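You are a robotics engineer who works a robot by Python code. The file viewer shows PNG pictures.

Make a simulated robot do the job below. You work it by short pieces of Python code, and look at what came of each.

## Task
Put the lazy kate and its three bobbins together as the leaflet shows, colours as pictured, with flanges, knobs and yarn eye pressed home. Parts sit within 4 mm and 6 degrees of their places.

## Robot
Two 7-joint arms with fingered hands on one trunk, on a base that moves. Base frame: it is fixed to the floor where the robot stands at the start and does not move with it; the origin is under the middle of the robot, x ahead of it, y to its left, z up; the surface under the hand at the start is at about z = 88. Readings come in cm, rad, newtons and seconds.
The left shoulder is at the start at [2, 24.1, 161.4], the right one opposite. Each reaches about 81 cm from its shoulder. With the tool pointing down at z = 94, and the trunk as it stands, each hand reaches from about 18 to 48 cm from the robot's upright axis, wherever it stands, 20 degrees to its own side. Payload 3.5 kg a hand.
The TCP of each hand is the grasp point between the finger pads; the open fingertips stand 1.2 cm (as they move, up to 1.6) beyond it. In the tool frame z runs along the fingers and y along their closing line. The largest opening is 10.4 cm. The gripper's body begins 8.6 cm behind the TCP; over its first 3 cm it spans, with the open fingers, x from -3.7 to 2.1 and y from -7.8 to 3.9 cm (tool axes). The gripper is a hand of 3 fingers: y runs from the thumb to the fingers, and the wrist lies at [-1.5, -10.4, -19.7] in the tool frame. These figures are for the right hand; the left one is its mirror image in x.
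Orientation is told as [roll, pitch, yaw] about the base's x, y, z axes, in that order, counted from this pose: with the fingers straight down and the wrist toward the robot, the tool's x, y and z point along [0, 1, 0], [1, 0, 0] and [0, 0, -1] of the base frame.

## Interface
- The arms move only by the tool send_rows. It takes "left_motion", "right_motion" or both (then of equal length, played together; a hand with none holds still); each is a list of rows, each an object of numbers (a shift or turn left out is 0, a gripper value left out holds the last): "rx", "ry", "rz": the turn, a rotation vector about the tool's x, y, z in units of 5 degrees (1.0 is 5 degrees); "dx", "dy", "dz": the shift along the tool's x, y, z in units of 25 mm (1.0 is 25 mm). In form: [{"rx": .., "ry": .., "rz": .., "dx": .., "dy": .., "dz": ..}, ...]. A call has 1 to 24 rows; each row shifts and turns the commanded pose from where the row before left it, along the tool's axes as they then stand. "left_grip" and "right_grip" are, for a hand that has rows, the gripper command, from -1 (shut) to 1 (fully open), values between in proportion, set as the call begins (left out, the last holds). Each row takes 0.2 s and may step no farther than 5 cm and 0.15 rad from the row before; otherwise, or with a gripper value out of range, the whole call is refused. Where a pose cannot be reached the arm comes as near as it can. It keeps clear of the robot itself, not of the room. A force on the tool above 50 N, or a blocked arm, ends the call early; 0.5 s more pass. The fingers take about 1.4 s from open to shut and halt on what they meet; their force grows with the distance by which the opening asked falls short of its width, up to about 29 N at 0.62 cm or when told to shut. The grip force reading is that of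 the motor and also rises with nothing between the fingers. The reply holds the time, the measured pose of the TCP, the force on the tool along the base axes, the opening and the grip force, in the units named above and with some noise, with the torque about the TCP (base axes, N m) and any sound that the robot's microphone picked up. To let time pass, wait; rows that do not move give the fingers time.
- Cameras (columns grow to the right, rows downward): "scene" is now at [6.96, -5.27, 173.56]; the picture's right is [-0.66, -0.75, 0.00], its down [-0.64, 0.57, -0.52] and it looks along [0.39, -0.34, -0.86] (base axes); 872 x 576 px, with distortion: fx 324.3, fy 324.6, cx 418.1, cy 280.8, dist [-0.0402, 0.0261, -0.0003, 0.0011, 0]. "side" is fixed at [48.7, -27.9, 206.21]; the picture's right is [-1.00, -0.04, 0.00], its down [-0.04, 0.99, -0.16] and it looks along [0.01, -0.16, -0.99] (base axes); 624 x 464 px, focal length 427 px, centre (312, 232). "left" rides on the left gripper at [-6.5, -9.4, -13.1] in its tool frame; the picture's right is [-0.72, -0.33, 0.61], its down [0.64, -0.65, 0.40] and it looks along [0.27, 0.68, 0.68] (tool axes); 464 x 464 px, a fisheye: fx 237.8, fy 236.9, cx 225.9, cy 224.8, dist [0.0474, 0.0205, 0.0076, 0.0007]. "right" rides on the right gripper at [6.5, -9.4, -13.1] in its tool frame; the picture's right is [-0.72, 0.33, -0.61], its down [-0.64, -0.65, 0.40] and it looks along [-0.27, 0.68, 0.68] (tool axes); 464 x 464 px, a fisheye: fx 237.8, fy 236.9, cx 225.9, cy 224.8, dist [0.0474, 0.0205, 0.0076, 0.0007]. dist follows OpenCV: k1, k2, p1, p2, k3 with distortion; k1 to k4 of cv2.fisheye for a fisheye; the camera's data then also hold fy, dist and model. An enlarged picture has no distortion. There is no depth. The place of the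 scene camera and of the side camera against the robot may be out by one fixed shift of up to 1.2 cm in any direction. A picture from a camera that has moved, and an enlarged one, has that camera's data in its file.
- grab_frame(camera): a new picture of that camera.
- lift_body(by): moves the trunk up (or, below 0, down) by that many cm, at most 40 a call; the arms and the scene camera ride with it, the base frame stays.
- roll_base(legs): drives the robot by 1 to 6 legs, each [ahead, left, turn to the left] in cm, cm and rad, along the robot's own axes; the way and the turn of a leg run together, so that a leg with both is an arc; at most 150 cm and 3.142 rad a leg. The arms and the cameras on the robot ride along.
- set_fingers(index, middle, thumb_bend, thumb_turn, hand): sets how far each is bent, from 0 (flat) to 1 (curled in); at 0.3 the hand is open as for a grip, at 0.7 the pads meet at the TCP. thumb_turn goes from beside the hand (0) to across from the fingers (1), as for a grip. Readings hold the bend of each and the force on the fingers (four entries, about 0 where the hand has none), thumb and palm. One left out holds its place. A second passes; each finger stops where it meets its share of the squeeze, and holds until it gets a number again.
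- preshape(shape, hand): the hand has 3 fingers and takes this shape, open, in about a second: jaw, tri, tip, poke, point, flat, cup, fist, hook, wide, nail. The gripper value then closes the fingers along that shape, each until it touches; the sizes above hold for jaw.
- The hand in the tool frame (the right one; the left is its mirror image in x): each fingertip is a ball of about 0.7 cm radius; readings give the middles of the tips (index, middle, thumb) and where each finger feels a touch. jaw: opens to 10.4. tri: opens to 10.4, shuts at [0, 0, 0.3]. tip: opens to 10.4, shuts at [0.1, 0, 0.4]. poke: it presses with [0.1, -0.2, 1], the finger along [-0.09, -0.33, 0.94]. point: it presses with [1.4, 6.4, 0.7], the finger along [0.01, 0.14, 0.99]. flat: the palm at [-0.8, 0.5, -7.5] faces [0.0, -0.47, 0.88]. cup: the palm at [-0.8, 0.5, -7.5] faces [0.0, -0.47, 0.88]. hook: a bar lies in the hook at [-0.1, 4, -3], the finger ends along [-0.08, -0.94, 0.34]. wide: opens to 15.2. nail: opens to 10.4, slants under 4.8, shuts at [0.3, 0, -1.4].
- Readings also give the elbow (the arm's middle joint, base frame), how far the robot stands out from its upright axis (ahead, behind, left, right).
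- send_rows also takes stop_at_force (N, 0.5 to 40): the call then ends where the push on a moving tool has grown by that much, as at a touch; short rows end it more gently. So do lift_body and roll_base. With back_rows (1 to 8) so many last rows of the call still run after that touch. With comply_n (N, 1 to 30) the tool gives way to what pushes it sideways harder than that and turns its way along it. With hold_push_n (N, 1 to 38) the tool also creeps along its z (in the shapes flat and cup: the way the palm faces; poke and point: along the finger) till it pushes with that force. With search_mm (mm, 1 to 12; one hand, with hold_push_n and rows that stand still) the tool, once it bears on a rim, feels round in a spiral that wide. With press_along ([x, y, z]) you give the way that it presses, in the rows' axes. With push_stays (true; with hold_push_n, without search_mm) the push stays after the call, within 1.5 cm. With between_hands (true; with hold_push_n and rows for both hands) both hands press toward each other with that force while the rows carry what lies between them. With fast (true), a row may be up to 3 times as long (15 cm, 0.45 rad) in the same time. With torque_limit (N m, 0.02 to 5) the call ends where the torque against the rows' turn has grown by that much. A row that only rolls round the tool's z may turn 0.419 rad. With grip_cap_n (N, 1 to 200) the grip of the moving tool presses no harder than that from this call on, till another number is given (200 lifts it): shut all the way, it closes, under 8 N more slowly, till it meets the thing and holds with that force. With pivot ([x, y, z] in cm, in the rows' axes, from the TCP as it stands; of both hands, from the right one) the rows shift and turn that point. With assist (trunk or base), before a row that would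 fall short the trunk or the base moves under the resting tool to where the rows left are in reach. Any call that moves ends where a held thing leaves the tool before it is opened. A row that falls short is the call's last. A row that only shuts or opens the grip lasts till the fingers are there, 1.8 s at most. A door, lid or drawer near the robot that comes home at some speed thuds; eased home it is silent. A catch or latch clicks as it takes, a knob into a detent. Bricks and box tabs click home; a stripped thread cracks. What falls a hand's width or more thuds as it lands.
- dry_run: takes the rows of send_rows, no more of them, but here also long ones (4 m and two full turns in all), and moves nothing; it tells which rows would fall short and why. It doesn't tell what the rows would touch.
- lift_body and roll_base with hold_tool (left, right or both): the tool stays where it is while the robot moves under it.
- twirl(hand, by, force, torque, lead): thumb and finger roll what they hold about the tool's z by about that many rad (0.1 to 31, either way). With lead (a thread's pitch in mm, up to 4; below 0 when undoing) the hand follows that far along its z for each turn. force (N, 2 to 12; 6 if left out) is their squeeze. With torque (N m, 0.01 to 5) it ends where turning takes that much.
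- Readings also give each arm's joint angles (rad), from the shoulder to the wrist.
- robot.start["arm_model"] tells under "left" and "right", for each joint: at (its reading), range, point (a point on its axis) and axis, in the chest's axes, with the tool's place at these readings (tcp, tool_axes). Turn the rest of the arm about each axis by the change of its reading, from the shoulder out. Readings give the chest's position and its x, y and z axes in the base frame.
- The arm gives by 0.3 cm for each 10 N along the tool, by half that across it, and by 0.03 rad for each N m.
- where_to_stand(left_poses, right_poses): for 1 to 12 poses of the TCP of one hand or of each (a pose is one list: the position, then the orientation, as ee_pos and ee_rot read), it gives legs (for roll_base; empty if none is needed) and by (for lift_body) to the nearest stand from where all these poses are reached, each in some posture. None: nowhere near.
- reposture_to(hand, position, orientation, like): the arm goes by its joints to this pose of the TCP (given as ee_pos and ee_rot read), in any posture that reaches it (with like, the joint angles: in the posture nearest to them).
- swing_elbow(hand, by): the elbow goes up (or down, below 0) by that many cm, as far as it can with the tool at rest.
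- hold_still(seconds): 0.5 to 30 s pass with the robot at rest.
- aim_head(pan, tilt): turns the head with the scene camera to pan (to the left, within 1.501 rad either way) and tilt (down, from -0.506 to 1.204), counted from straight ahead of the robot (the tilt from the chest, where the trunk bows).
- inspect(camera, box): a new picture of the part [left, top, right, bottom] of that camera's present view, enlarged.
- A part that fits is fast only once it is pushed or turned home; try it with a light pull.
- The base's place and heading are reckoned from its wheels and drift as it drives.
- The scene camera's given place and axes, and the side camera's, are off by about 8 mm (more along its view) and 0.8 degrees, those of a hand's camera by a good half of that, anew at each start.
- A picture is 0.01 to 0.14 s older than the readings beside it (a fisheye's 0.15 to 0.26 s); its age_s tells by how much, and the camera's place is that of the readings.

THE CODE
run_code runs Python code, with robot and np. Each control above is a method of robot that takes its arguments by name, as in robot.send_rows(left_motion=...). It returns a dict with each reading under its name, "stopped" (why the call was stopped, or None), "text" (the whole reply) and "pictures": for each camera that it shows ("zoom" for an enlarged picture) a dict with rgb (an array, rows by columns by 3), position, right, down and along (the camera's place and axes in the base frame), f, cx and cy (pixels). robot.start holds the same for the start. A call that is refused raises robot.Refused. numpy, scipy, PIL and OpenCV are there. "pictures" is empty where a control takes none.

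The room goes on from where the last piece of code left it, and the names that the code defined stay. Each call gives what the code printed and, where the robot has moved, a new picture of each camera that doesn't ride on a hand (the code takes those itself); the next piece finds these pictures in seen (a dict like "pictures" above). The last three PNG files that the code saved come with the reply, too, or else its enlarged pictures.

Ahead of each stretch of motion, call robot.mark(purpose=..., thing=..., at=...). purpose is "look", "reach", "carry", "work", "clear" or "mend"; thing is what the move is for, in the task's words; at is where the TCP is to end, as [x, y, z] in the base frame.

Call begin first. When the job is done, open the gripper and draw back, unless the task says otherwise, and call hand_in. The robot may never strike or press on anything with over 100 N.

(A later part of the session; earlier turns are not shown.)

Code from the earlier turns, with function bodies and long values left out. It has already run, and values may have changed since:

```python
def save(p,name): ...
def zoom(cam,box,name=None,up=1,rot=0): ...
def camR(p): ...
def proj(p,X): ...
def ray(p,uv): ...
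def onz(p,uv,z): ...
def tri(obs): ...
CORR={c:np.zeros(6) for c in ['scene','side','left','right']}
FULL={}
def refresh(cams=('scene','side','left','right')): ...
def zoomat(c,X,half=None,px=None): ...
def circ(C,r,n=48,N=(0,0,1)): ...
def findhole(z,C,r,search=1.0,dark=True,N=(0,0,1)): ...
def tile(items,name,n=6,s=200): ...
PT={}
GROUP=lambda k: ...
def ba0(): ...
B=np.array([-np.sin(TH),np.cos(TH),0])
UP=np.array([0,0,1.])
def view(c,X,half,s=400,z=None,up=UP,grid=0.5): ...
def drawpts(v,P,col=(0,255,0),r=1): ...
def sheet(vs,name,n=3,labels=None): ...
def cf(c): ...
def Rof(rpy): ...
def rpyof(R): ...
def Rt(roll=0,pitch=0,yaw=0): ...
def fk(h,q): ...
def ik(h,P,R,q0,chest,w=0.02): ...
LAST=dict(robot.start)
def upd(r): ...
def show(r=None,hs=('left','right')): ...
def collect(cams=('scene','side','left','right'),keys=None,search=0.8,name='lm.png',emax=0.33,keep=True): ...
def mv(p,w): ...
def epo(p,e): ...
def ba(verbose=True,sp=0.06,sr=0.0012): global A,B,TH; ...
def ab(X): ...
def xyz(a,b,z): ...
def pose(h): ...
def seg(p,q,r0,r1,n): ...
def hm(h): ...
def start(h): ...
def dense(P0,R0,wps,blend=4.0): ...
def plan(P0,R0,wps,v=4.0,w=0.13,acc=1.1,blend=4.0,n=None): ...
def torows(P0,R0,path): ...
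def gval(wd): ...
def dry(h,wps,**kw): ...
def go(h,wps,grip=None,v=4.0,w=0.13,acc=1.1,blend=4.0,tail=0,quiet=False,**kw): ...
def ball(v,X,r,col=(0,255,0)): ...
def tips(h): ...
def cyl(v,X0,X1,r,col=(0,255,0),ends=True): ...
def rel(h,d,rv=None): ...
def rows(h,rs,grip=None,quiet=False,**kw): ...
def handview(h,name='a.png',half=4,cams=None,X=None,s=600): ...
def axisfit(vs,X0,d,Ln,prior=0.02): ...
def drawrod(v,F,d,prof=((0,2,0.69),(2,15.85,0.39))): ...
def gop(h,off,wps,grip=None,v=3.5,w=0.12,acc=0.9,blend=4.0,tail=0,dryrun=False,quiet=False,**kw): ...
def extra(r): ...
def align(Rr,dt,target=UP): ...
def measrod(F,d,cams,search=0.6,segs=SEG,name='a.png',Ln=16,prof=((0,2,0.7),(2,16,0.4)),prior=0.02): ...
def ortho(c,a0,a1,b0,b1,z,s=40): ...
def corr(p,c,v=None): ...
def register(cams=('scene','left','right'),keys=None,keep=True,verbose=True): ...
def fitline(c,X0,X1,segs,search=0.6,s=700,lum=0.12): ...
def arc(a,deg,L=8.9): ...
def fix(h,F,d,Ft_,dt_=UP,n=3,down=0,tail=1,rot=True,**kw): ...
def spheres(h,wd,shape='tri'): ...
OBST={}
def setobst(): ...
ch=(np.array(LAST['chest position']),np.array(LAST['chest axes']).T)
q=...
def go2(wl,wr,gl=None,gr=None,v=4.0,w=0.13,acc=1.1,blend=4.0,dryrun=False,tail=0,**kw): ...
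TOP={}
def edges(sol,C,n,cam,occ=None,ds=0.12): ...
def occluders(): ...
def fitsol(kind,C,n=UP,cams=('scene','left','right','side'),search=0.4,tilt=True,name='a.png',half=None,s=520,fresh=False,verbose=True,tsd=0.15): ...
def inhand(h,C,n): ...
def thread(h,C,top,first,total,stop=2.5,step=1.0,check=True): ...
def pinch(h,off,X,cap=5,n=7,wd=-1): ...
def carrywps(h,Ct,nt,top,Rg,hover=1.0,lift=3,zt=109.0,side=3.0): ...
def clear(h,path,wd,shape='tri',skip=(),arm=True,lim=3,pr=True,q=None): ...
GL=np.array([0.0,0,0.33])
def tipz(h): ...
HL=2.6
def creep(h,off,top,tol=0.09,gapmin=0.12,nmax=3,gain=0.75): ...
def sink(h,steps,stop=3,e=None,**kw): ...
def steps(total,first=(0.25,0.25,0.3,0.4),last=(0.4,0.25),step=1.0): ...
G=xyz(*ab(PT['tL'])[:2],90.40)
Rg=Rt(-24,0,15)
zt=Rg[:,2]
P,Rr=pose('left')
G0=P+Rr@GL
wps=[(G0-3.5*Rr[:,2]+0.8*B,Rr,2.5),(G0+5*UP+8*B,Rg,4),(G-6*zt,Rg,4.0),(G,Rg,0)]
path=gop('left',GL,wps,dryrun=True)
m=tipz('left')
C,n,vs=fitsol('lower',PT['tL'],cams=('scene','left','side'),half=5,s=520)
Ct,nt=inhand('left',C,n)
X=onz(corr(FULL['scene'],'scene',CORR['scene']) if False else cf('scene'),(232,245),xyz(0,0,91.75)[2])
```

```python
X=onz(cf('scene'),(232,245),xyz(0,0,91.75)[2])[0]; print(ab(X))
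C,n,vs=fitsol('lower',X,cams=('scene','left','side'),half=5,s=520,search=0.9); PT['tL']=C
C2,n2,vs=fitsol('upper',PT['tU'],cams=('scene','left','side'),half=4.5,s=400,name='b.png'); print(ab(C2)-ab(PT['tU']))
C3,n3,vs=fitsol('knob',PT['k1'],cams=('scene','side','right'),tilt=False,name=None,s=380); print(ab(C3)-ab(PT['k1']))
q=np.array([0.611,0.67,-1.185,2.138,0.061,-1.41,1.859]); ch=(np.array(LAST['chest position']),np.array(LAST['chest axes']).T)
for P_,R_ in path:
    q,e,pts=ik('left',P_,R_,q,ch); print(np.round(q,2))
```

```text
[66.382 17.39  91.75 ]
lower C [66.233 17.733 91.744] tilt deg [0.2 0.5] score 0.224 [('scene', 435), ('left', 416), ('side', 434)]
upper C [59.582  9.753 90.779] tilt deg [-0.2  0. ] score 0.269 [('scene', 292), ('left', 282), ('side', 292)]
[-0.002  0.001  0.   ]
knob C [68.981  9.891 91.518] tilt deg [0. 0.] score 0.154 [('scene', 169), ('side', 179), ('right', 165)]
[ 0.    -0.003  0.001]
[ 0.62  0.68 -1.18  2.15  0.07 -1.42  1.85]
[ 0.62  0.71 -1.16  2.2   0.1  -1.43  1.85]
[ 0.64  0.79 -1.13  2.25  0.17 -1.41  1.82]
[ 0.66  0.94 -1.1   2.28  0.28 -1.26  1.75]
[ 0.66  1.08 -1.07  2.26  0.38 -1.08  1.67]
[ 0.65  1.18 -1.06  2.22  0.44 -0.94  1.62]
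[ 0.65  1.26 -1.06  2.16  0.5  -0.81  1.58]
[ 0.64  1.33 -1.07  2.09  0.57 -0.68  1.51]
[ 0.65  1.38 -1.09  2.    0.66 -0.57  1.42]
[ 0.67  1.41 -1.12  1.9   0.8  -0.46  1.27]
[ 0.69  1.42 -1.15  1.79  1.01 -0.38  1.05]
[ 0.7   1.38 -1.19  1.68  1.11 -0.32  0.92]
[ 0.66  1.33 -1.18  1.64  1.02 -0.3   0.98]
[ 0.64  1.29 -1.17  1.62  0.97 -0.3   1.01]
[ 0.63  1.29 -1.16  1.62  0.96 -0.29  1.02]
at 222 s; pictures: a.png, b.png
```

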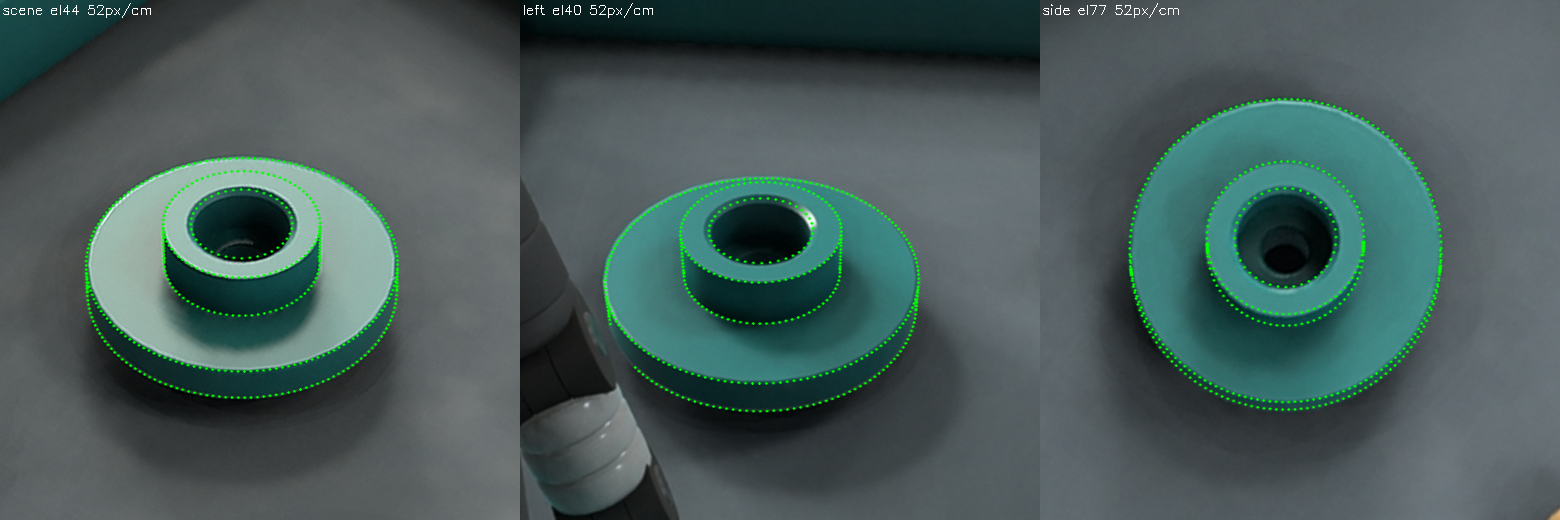

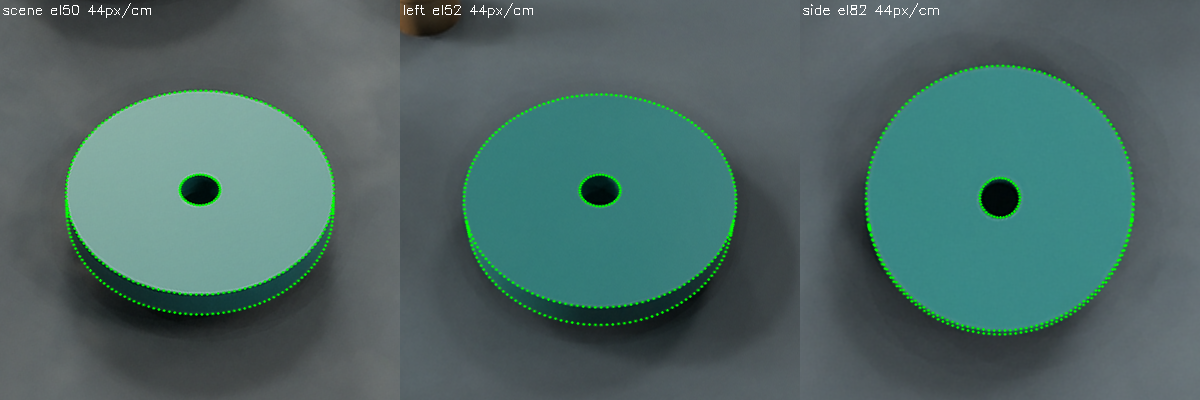

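```python
a_,b_,_=ab(PT['tL']); OBST['tL']=(a_,b_,89.1,90.8,3.0); OBST['tLh']=(a_,b_,89.1,91.8,1.5)
G=xyz(a_,b_,90.5); Rg=Rt(-24,0,20); zt=Rg[:,2]
P,Rr=pose('left'); G0=P+Rr@GL
wps=[(G0+4.5*UP,Rr,2.5),(G-4.5*zt,Rg,2.5),(G-1.4*zt,Rg,0)]
path=gop('left',GL,wps,dryrun=True,v=2.5,acc=0.7); res=clear('left',path[2:],7.4,'tip',pr=True); print([ab(p[0]).round(1).tolist() for p in path])
robot.mark(purpose='mend',thing='teal lower flange',at=list(G))
gop('left',GL,wps,grip=gval(7.3),v=2.5,acc=0.7,tail=2)
print([ab(t) for t in tips('left')])
register(('scene','left'))
C,n,vs=fitsol('lower',PT['tL'],cams=('scene','left','side'),half=6,s=520,tilt=False)
```

```text
9 rows every row is in reach
clearance {'tL': (1.04, 6, 28), 'tLh': (1.79, 0, 14), 'floor': (1.81, 6, 28), 'lwall': (2.09, 6, 16)} ik 0.0 [0.75, 1.11, -1.1, 1.43, 1.03, -0.46, 0.94]
[[58.9, 18.5, 91.0], [58.9, 18.5, 92.1], [59.1, 18.6, 93.8], [60.8, 18.8, 95.0], [63.1, 19.2, 95.0], [65.2, 19.3, 94.4], [65.8, 18.8, 93.2], [66.0, 18.5, 92.3], [66.0, 18.4, 92.1]]
11 rows; miss [-0.036  0.015 -0.084] [-0.18  0.07 -0.16]
t 224.7 stopped: None
  left pos [65.956 18.41  91.996] rpy [-24.2   0.1  19.8] F [0.9, -0.8, -1.4] w 7.43 gf 0.1 q [0.789, 1.115, -1.155, 1.422, 1.042, -0.435, 0.953] elb [ 28.  28. 121.]
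   tips [[-0.03, 4.4, 0.42], [0.8, -0.35, -4.69], [-0.02, -4.44, 0.31]] ff [0.0, 0.0, 0.1, 0.0, 0.0, 0.0] touch None
[array([70.163, 19.716, 91.621]), array([64.731, 20.786, 95.948]), array([61.829, 16.767, 91.726])]
reg ['scene:7 e0.010 s0.04', 'left:1 e0.001 s0.06']
lower C [66.223 17.714 91.761] tilt deg [0. 0.] score 0.194 [('scene', 398), ('left', 350), ('side', 434)]
at 225 s; pictures: scene, side, a.png
```

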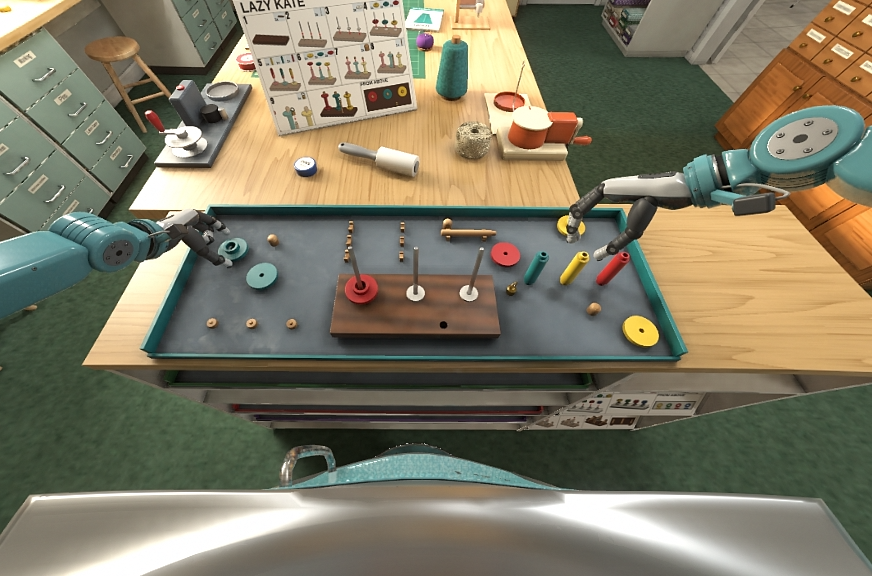

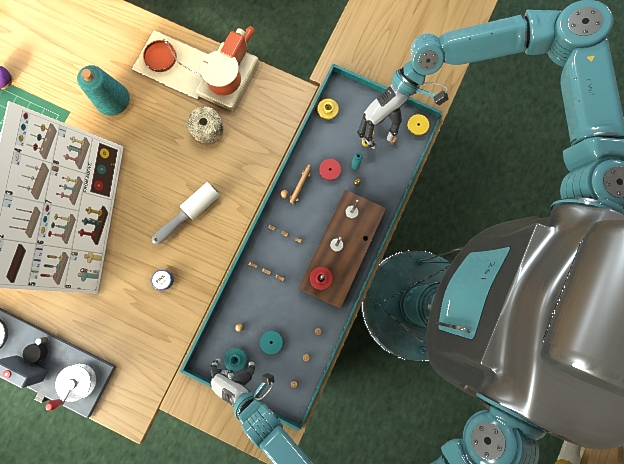

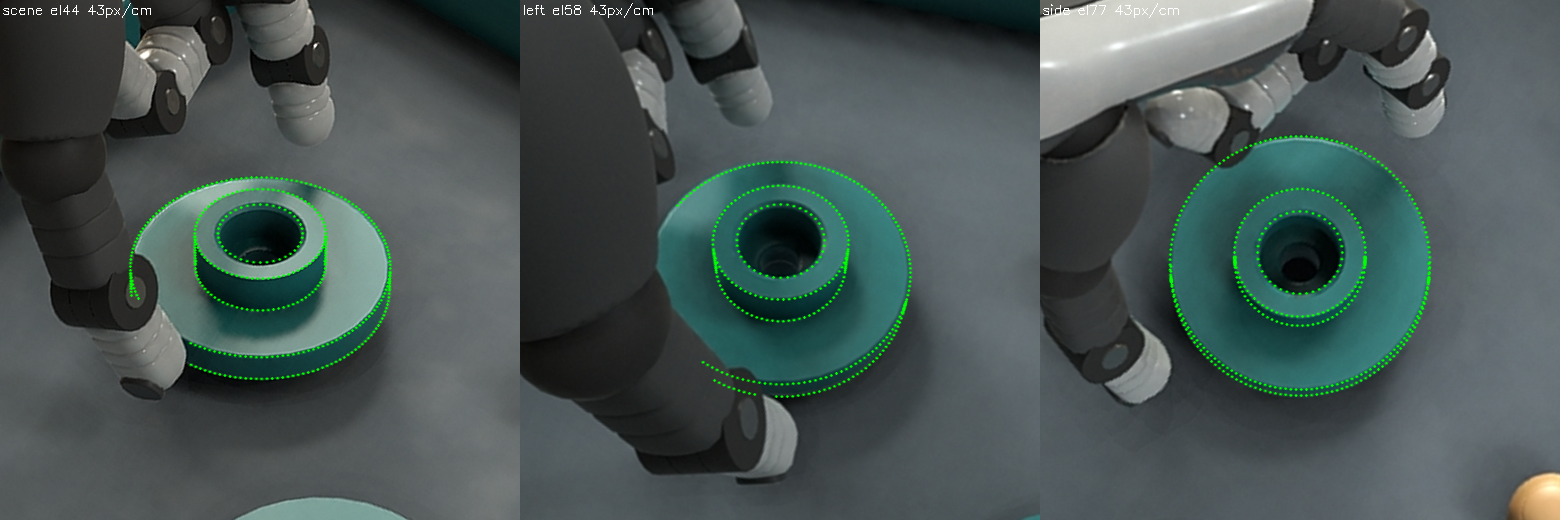

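```python
gop('left',GL,[(G,Rg,0)],tail=2,quiet=True,acc=0.5,stop_at_force=2.5)
m=tipz('left'); print(m,ab(G))
if abs(m[2]-ab(G)[2])<0.22:
    rows('left',[{}]*3,grip=gval(6.0),grip_cap_n=4); print([ab(t) for t in tips('left')])
register(('scene','left'))
C,n,vs=fitsol('lower',PT['tL'],cams=('scene','left','side'),half=5,s=520)
```

```text
[66.221 17.761 90.274] [66.233 17.733 90.5  ]
reg ['scene:7 e0.006 s0.02', 'left:1 e0.001 s0.10']
lower C [66.222 17.722 91.762] tilt deg [0.2 0.6] score 0.2 [('scene', 377), ('left', 311), ('side', 399)]
at 226 s; pictures: scene, side, a.png
```

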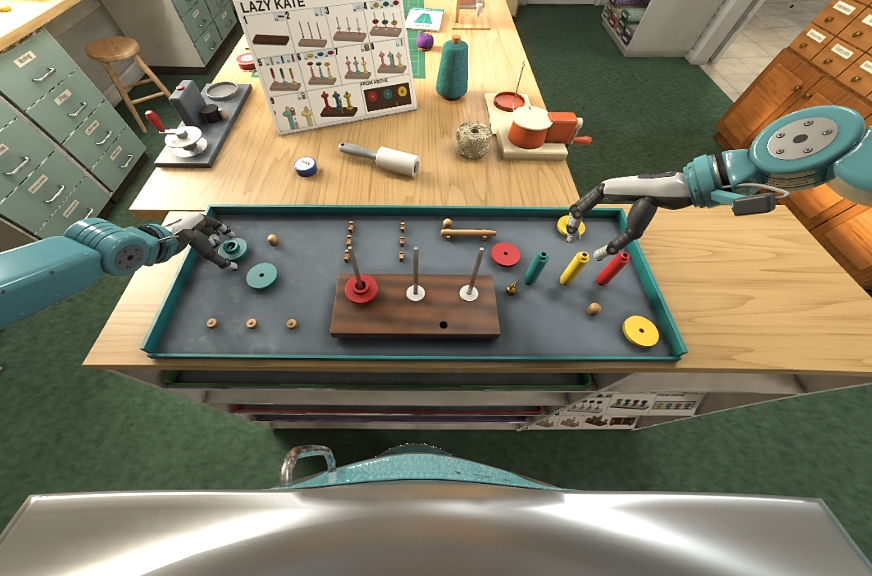

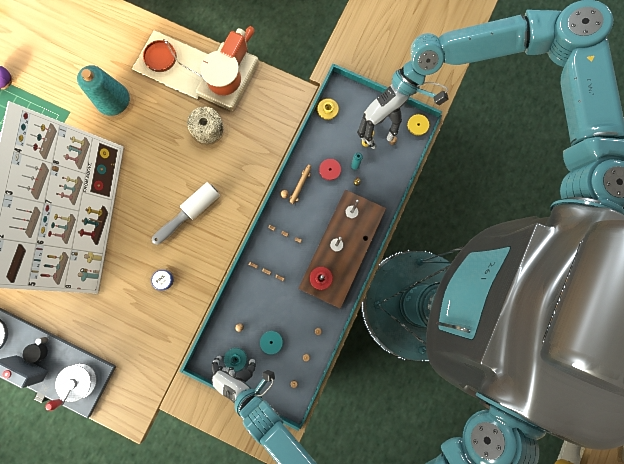

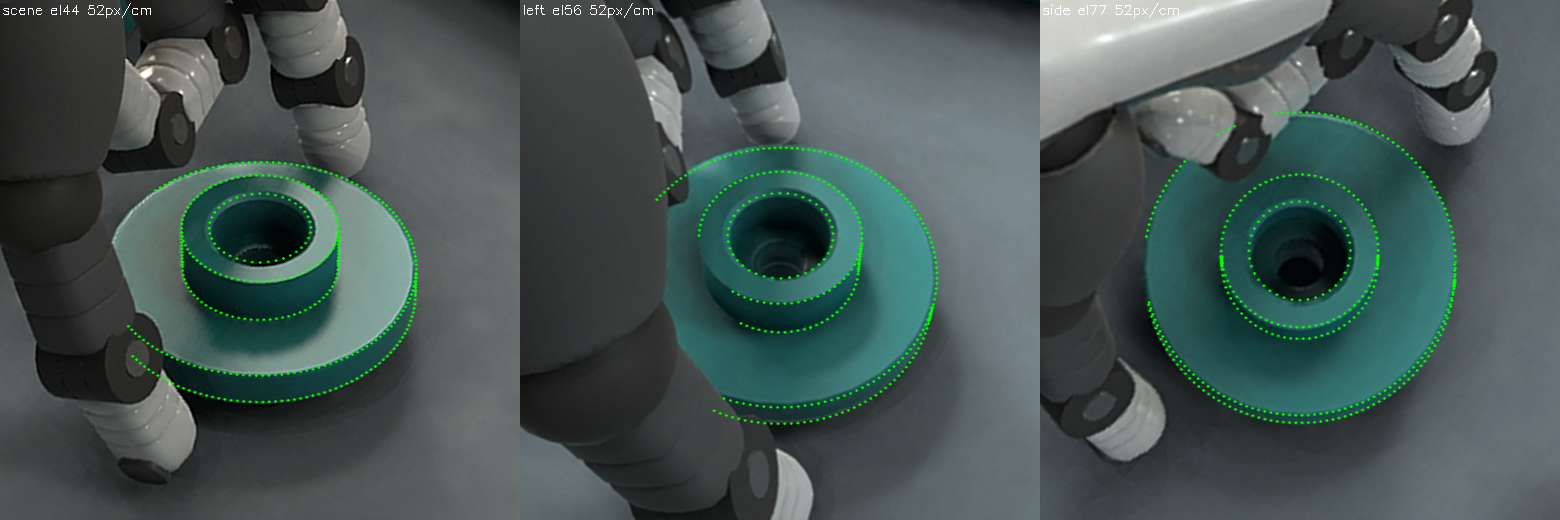

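```python
rows('left',[rel('left',0.17*UP),{},{}],grip=gval(6.2),grip_cap_n=4); print([ab(t) for t in tips('left')])
register(('scene','left'))
C,n,vs=fitsol('lower',PT['tL'],cams=('scene','left','side'),half=5,s=520)
```

```text
t 227.2 stopped: None
  left pos [66.185 17.899 90.806] rpy [-24.2   0.1  19.8] F [0.1, 0.1, 0.4] w 6.32 gf 4.4 q [0.777, 1.084, -1.154, 1.391, 1.023, -0.421, 0.958] elb [ 28.  28. 120.]
   tips [[0.06, 3.7, 0.42], [0.83, -0.34, -4.88], [0.06, -3.79, 0.33]] ff [0.1, 0.1, 0.1, 0.0, 0.0, 0.0] tq [0.01, 0.0, 0.02]
[array([69.705, 19.044, 90.395]), array([64.934, 20.377, 94.919]), array([62.647, 16.537, 90.485])]
reg ['scene:7 e0.007 s0.02', 'left:1 e0.001 s0.11']
lower C [66.225 17.729 91.758] tilt deg [0.1 0.6] score 0.195 [('scene', 339), ('left', 288), ('side', 391)]
at 227 s; pictures: scene, side, a.png
```

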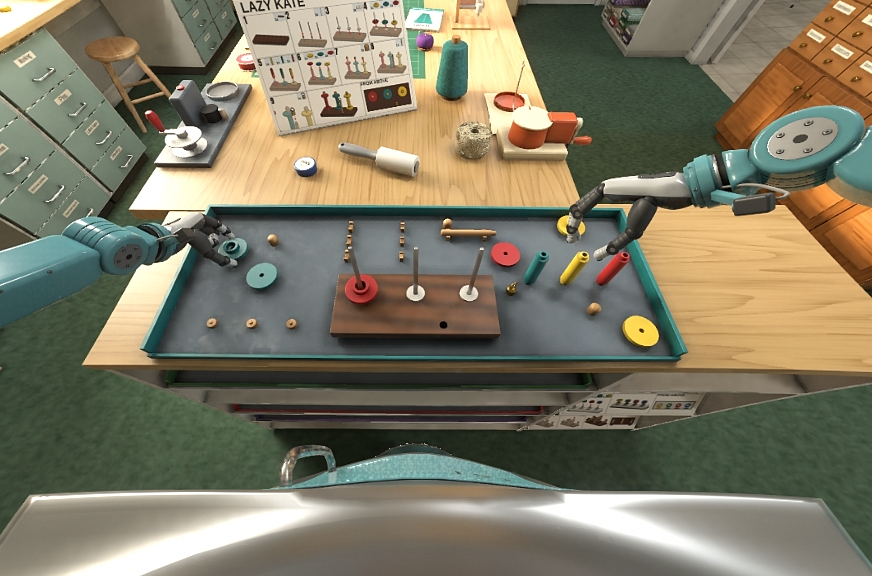

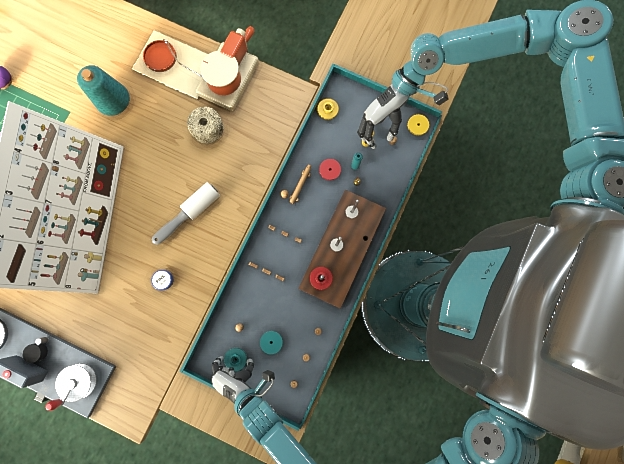

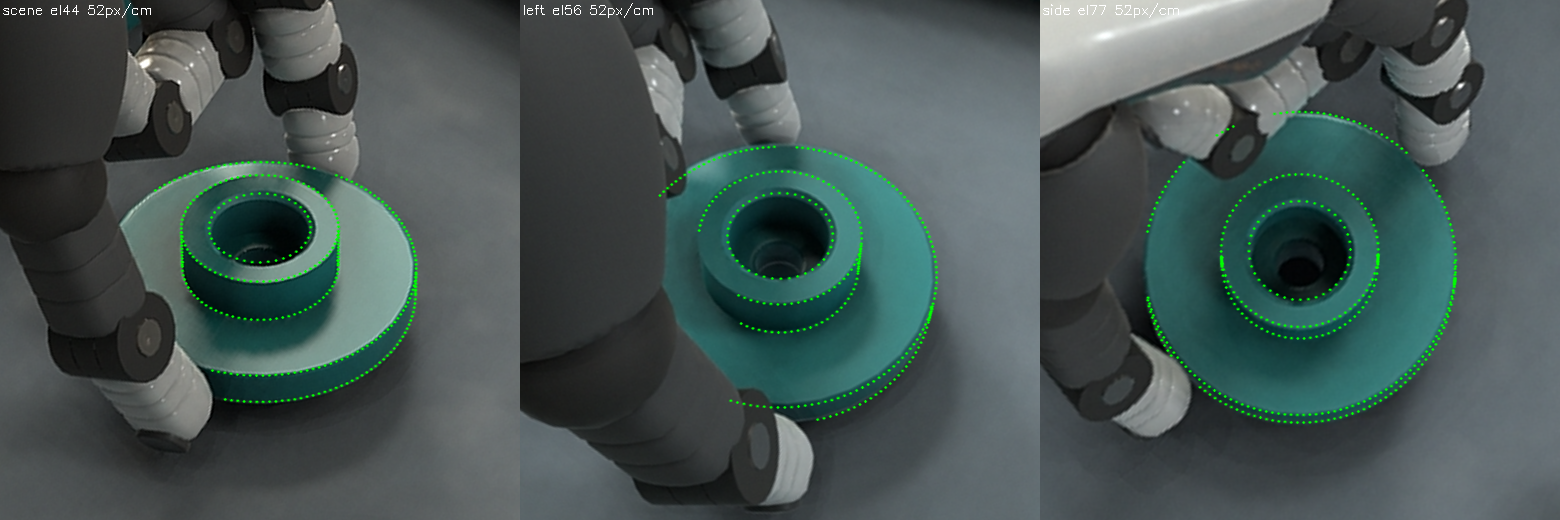

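```python
rows('left',[{}]*4,grip=gval(5.1),grip_cap_n=4.5); print([ab(t) for t in tips('left')])
register(('scene','left'))
C,n,vs=fitsol('lower',PT['tL'],cams=('scene','left','side'),half=5,s=520)
Ct,nt=inhand('left',C,n); print(Ct,nt)
```

```text
t 228.6 stopped: None
  left pos [66.181 17.908 90.806] rpy [-24.2   0.1  19.8] F [0.0, 0.3, 0.9] w 5.55 gf 4.0 q [0.777, 1.084, -1.154, 1.391, 1.023, -0.421, 0.958] elb [ 28.  28. 120.]
   tips [[-0.01, 3.52, 0.4], [0.91, -0.29, -5.36], [0.03, -3.48, 0.27]] ff [3.7, 0.0, 0.0, 0.0, 3.6, 0.0] tq [0.0, -0.04, 0.02]
[array([69.55 , 18.94 , 90.442]), array([64.886, 20.657, 95.324]), array([62.935, 16.649, 90.551])]
reg ['scene:7 e0.010 s0.04', 'left:1 e0.001 s0.11']
lower C [66.286 17.701 91.756] tilt deg [0.2 0.7] score 0.197 [('scene', 332), ('left', 274), ('side', 379)]
[-0.598  0.028 -0.772] [-0.4    0.007 -0.916]
at 229 s; pictures: scene, side, a.png
```

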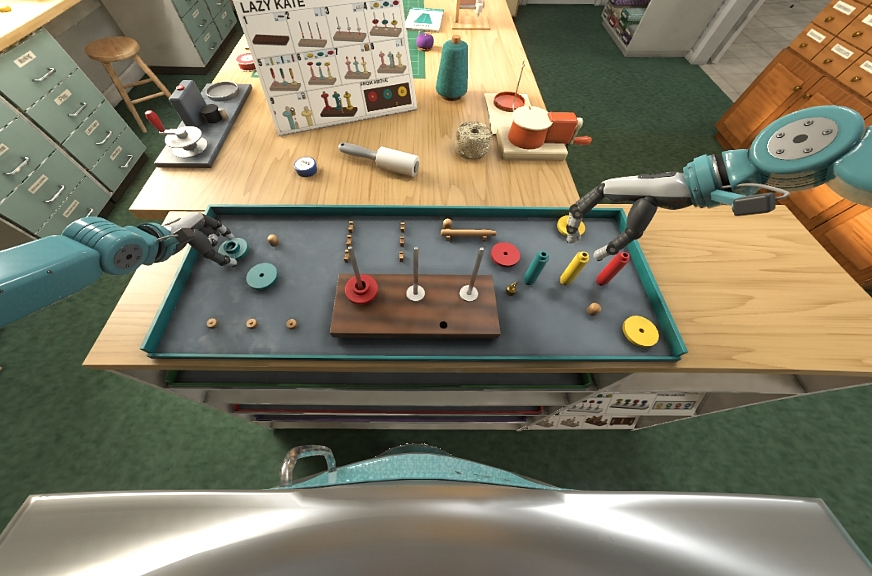

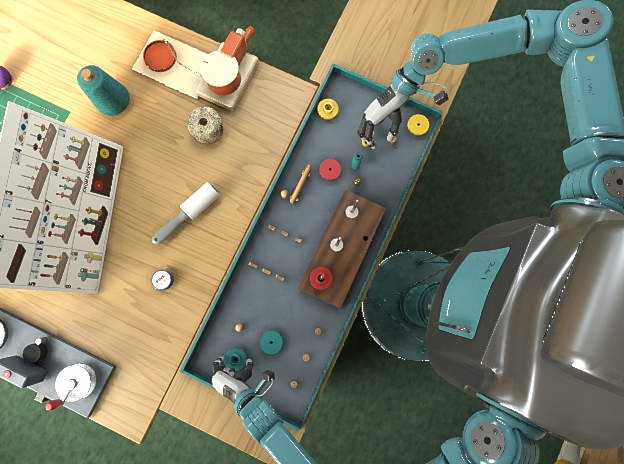

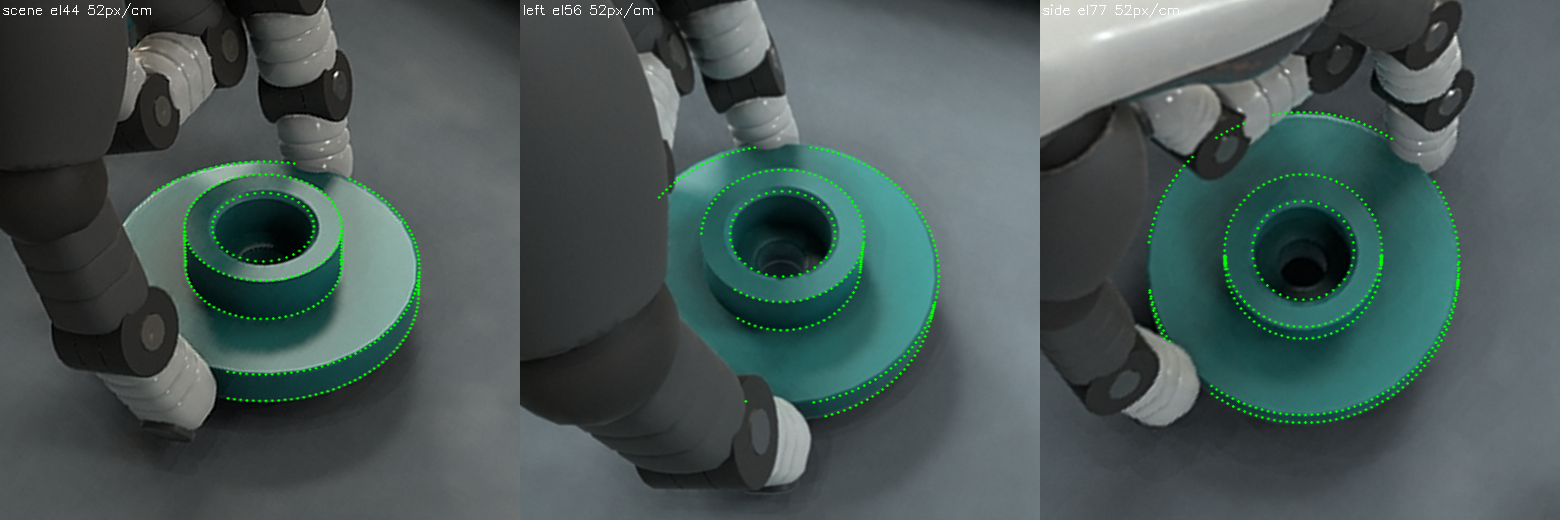

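```python
for k in ('tL','tLh'): OBST.pop(k,None)
Rf=align(Rt(-24,0,15),nt); top=TOP['h2']
P,Rr=pose('left'); C0=P+Rr@Ct
wps=[(C0+4.5*UP,Rr,3),(xyz(58,-4,112.5),Rf,8),(top+(HL+3)*UP+0.5*B,Rf,3.0),(top+(HL+0.6)*UP,Rf,0)]
path=gop('left',Ct,wps,dryrun=True,acc=0.8); clear('left',path,5.6,'tip'); print([ab(p[0]+p[1]@Ct).round(1).tolist() for p in path])
desc=[(top+(HL-x)*UP-Rf@Ct,Rf) for x in np.linspace(0,13.6,14)]
clear('left',desc,5.6,'tip',q=np.array([0.8,0.3,-0.9,2,0.1,-1.6,1.5]))
```

```text
19 rows every row is in reach
clearance {'floor': (1.01, 0, 28), 'lwall': (2.26, 0, 24), 'rod2': (2.95, 18, 14)} ik 0.0 [1.09, 0.41, -1.27, 2.21, 0.44, -1.72, 1.86]
[[66.3, 17.7, 92.2], [66.3, 17.7, 93.5], [66.2, 17.4, 95.5], [65.5, 15.8, 97.7], [64.5, 13.1, 99.7], [63.5, 10.5, 101.7], [62.5, 7.8, 103.7], [61.5, 5.1, 105.7], [60.5, 2.5, 107.6], [59.5, -0.3, 109.5], [58.5, -3.3, 110.9], [57.7, -6.5, 111.8], [56.9, -9.9, 112.2], [56.2, -13.2, 112.1], [55.5, -16.6, 111.9], [55.0, -19.3, 111.7], [54.7, -20.8, 110.7], [54.7, -21.1, 109.7], [54.7, -21.1, 109.3]]
clearance {'board': (0.95, 13, 28), 'rod2': (1.7, 5, 23), 'rod1': (2.23, 10, 6)} ik 0.0 [0.53, 0.35, -1.1, 1.97, -0.02, -1.4, 1.59]
at 229 s; pictures: scene, side
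```

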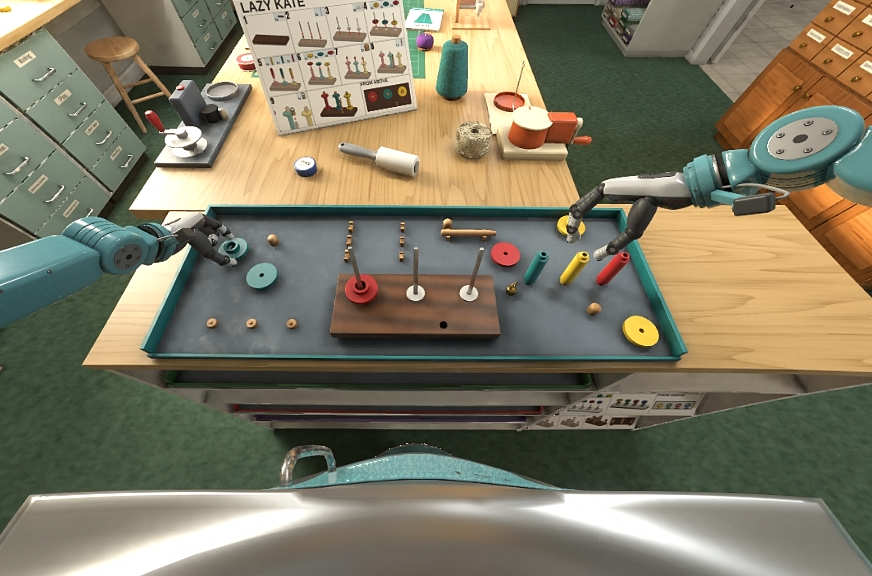

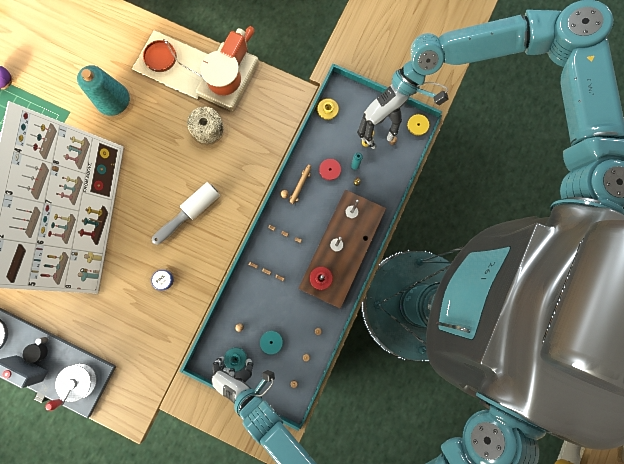

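```python
robot.mark(purpose='carry',thing='teal lower flange',at=list(xyz(54.8,-21.0,94.3)))
gop('left',Ct,wps,tail=3,acc=0.8)
register(('scene','left','right'))
P,Rr=pose('left')
C,n,vs=fitsol('lower',P+Rr@Ct,Rr@nt,cams=('scene','left','right','side'),half=4.5)
print('off bottom',ab(C-HL*n)-ab(top))
```

```text
22 rows; miss [ 0.118 -0.088  0.103] [-0.02 -0.13  0.14]
t 233.1 stopped: None
  left pos [ 54.779 -20.99  108.496] rpy [-23.6  -0.5  15.1] F [0.3, -0.1, -1.2] w 5.43 gf 4.6 q [1.072, 0.405, -1.255, 2.204, 0.426, -1.726, 1.854] elb [ 42.  12. 117.]
   tips [[-0.06, 3.38, 0.39], [0.86, -0.37, -5.65], [-0.03, -3.59, 0.3]] ff [3.6, 0.0, 0.2, 0.0, 3.4, 0.0] touch [[-0.09, 2.94, 0.36], None, [-0.3, -3.0, 0.38]]
reg ['scene:7 e0.007 s0.02', 'left:3 e0.005 s0.10', 'right:4 e0.007 s0.10']
lower C [ 54.736 -21.473 109.426] tilt deg [-0.9 -2. ] score 0.212 [('scene', 144), ('left', 280), ('right', 360), ('side', 238)]
off bottom [ 0.032 -0.256  0.687]
at 233 s; pictures: scene, side, a.png
```

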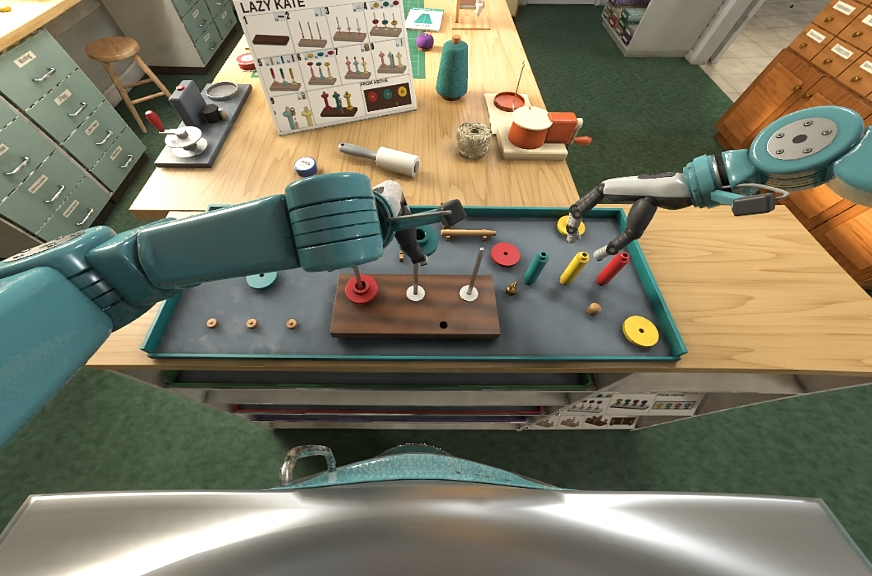

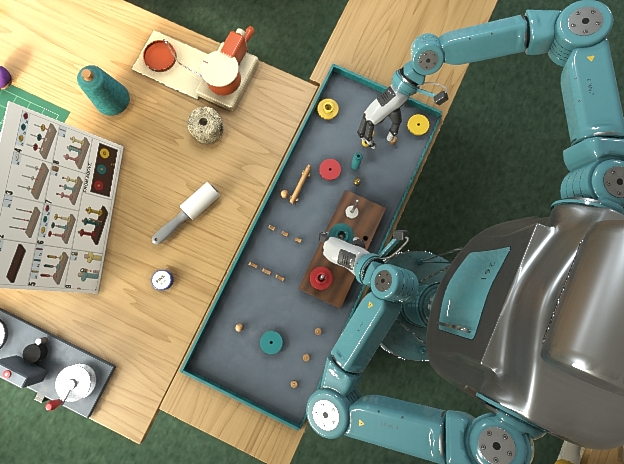

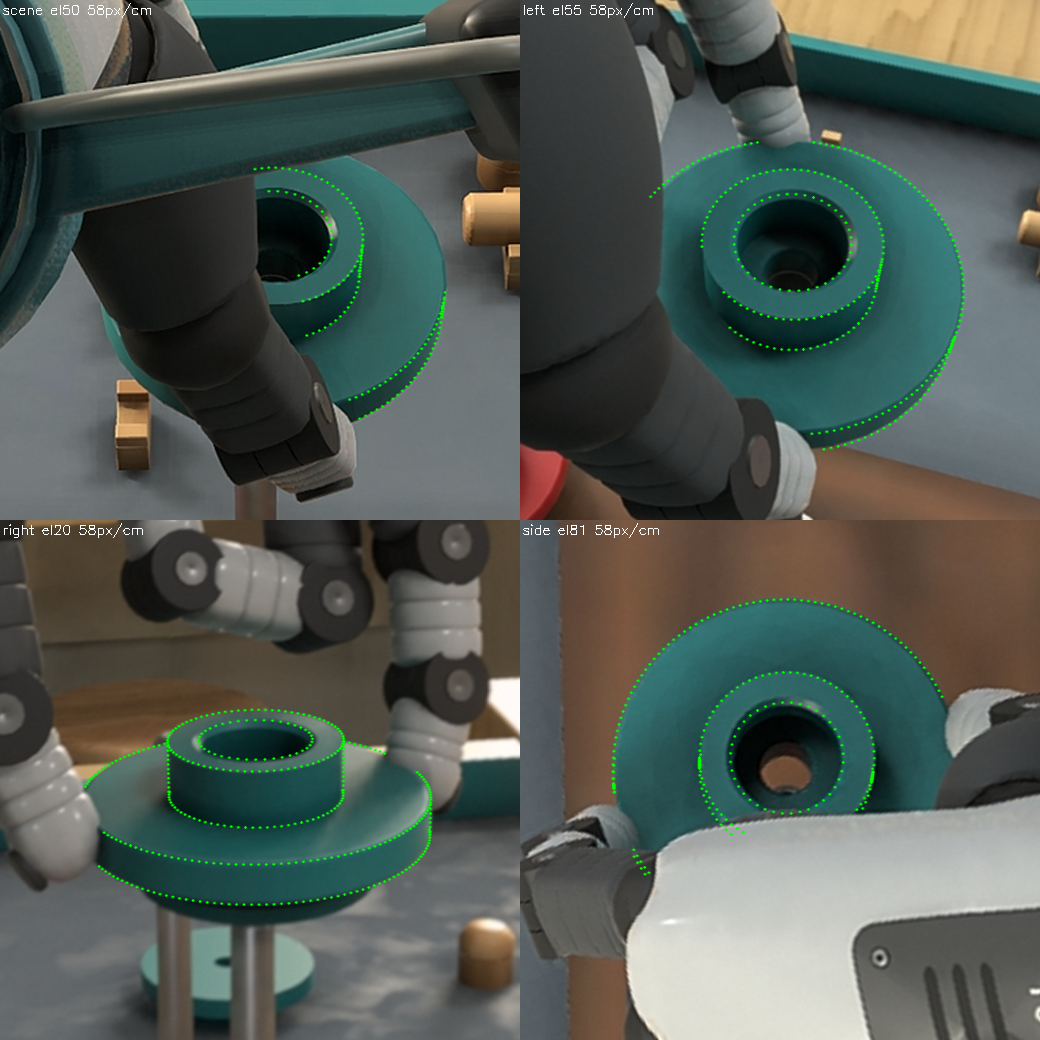

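```python
Bt,nt=inhand('left',C-HL*n,n)
e,gap=creep('left',Bt,top)
if np.linalg.norm(e)<0.13:
    r=sink('left',steps(gap+13.55-0.15),e=e)
    P,Rr=pose('left'); print('bottom',ab(P+Rr@Bt))
refresh(('left','right','scene'))
X=pose('left')[0]
sheet([view(c,X,5,520) for c in ('left','right')],'a.png',2)
```

```text
lateral [-0.032  0.256] gap 0.69
  lateral [-0.142  0.285] gap 0.33
  lateral [0.166 0.001] gap 0.44
  lateral [-0.071 -0.116] gap 0.18
at 236 s; pictures: scene, side, a.png
```

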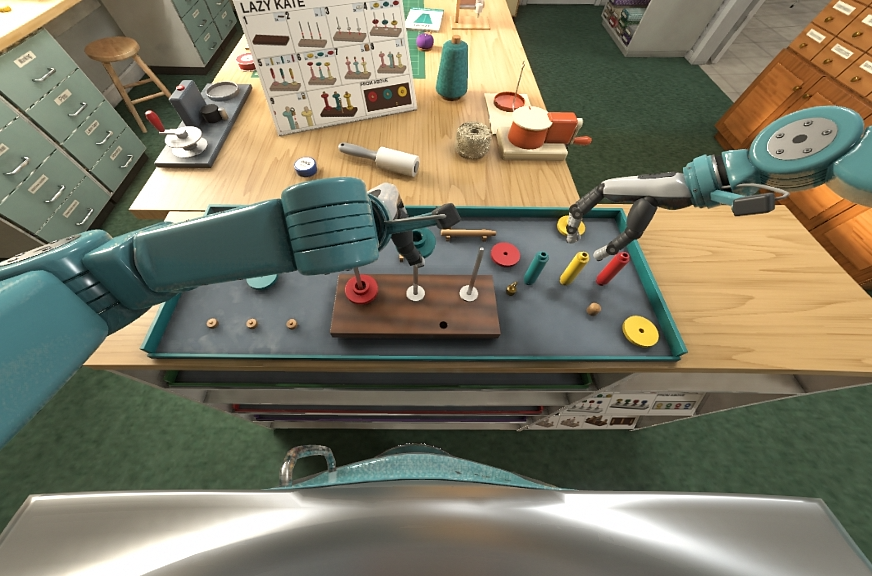

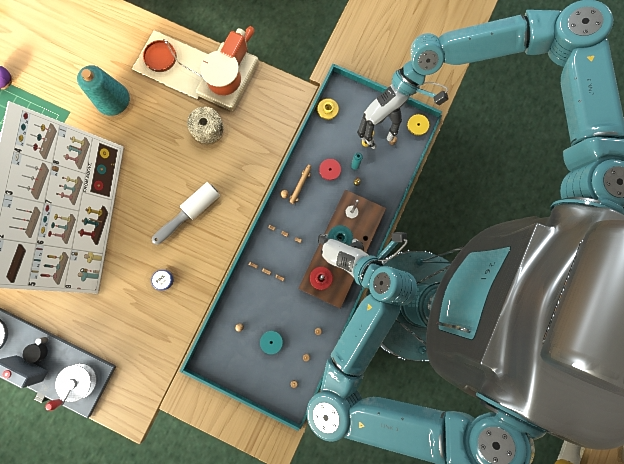

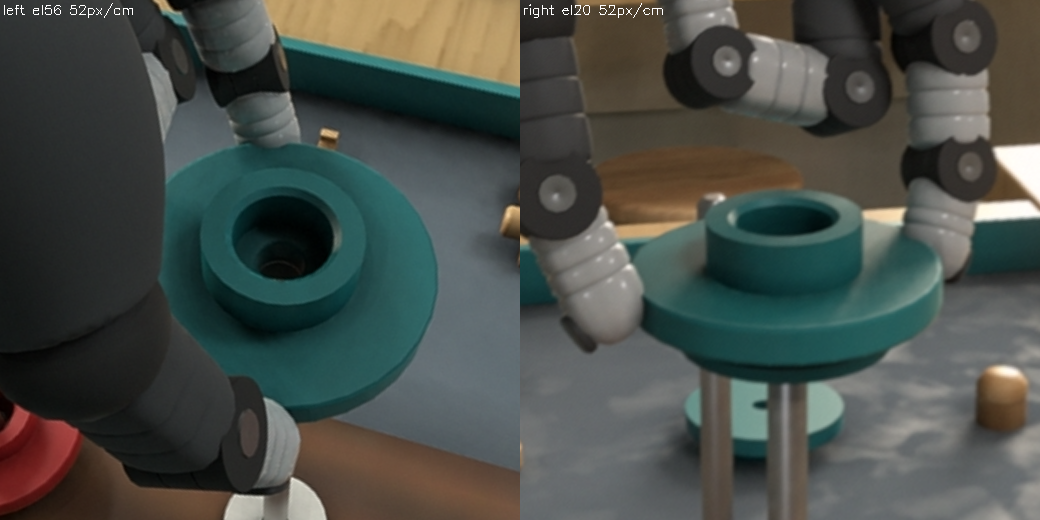

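```python
r=sink('left',steps(gap+13.55-0.15),e=e,stop=2.5)
P,Rr=pose('left'); print('bottom',ab(P+Rr@Bt))
refresh(('left','right','scene'))
X=pose('left')[0]
sheet([view(c,X,5,520) for c in ('left','right')],'a.png',2)
```

```text
t 241.9 stopped: None
  left pos [ 54.613 -20.626  94.536] rpy [-23.8  -0.5  15.1] F [0.3, -0.2, 0.9] w 5.4 gf 4.0 q [0.852, 0.454, -1.449, 1.995, 0.117, -1.4, 1.92] elb [ 37.  13. 112.]
   tips [[-0.06, 3.38, 0.39], [0.86, -0.37, -5.65], [-0.03, -3.59, 0.3]] ff [3.6, 0.0, 0.0, 0.0, 3.1, 0.0] tq [-0.01, -0.02, 0.02]
bottom [ 54.611 -21.026  92.869]
at 242 s; pictures: scene, side, a.png
```

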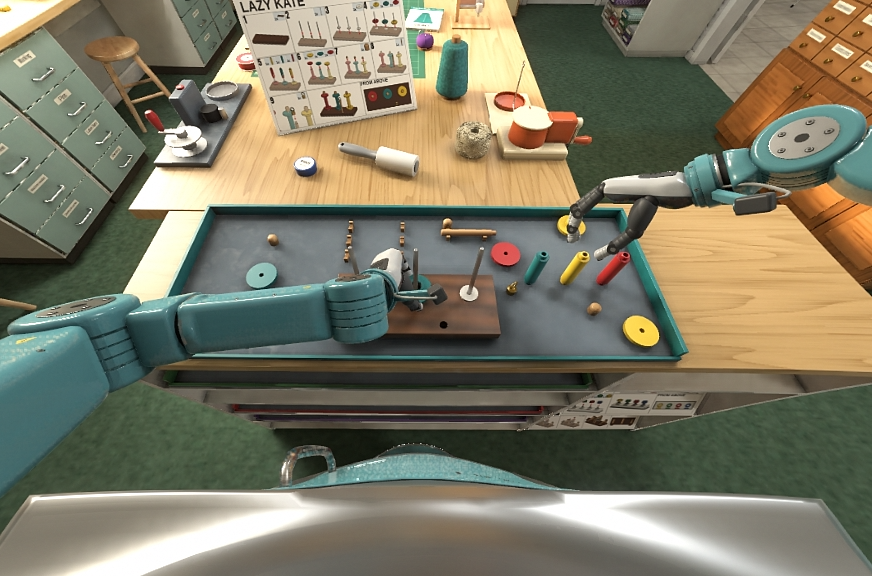

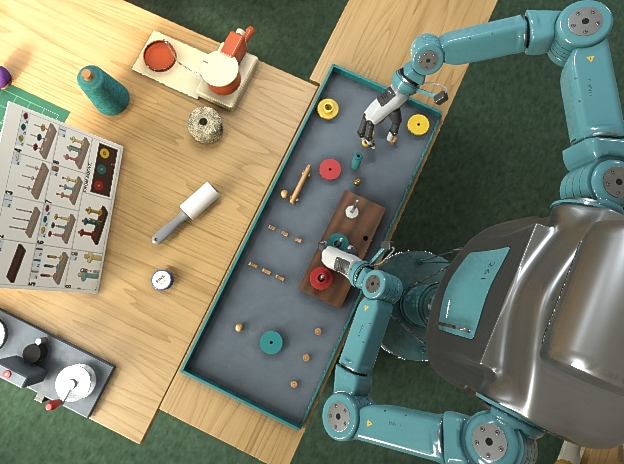

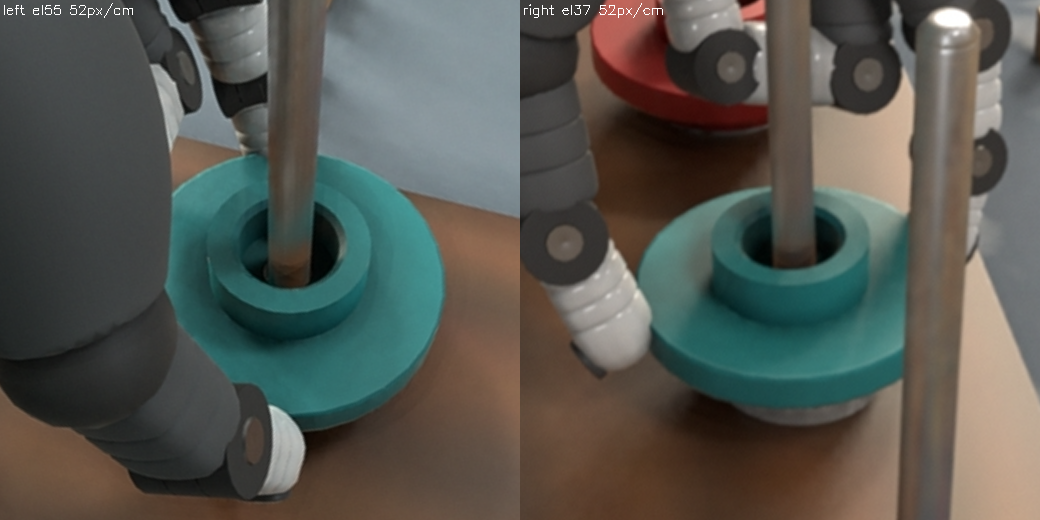

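```python
OBST['L2']=(54.77,-21.12,92,94.1,3.0); OBST['L2h']=(54.77,-21.12,92,95.1,1.5)
P,Rr=pose('left')
PARKL=(xyz(52,7,101),Rt(-25,0,-45))
wl=[(P+0.5*B+8*UP,Rr,3),(P+3*B+15.5*UP,Rr,4),(xyz(53,-4,109.5),Rt(-24,0,-10),6),(*PARKL,0)]
G=xyz(*ab(PT['yL'])[:2],90.5); Rg=Rt(24,0,-80); zt=Rg[:,2]
Pr,Rr2=pose('right')
wr=[(G-9*zt-Rg@GL,Rt(24,0,-70),5),(G-1.4*zt-Rg@GL,Rg,0)]
paths=go2(wl,wr,dryrun=True,v=3.5,w=0.13,acc=0.8)
clear('left',paths['left'],7.2,'tip'); clear('right',paths['right']+[(G-Rg@GL,Rg)],7.4,'tip')
print([ab(p[0]).round(1).tolist() for p in paths['right']])
```

```text
22 every row is in reach
clearance {'L2': (0.71, 0, 28), 'board': (1.63, 0, 28), 'rod1': (1.75, 2, 6), 'rod2': (2.0, 0, 23), 'L2h': (2.09, 0, 14)} ik 0.0 [0.83, 1.26, -1.04, 1.75, 2.0, -0.94, -0.48]
clearance {'floor': (0.53, 22, 28), 'yL': (0.7, 22, 28), 'yB': (1.88, 12, 28), 'yLh': (1.91, 22, 24), 'back': (1.96, 22, 14)} ik 0.0 [1.27, 0.59, -1.79, 1.18, 0.61, -1.21, 2.55]
[[56.0, -47.8, 106.1], [56.4, -48.0, 105.9], [56.9, -48.4, 105.6], [57.6, -48.8, 105.3], [58.5, -49.4, 104.8], [59.4, -50.0, 104.4], [60.2, -50.6, 103.9], [61.1, -51.1, 103.5], [62.0, -51.7, 103.0], [62.9, -52.3, 102.5], [63.8, -52.8, 102.1], [64.6, -53.4, 101.6], [65.5, -54.0, 101.2], [66.4, -54.5, 100.7], [67.3, -55.1, 100.3], [68.2, -55.7, 99.8], [69.1, -56.2, 99.0], [70.4, -56.5, 97.3], [71.5, -56.4, 95.0], [72.2, -56.3, 93.3], [72.7, -56.2, 92.4], [72.8, -56.2, 92.1]]
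at 242 s; pictures: scene, side
```

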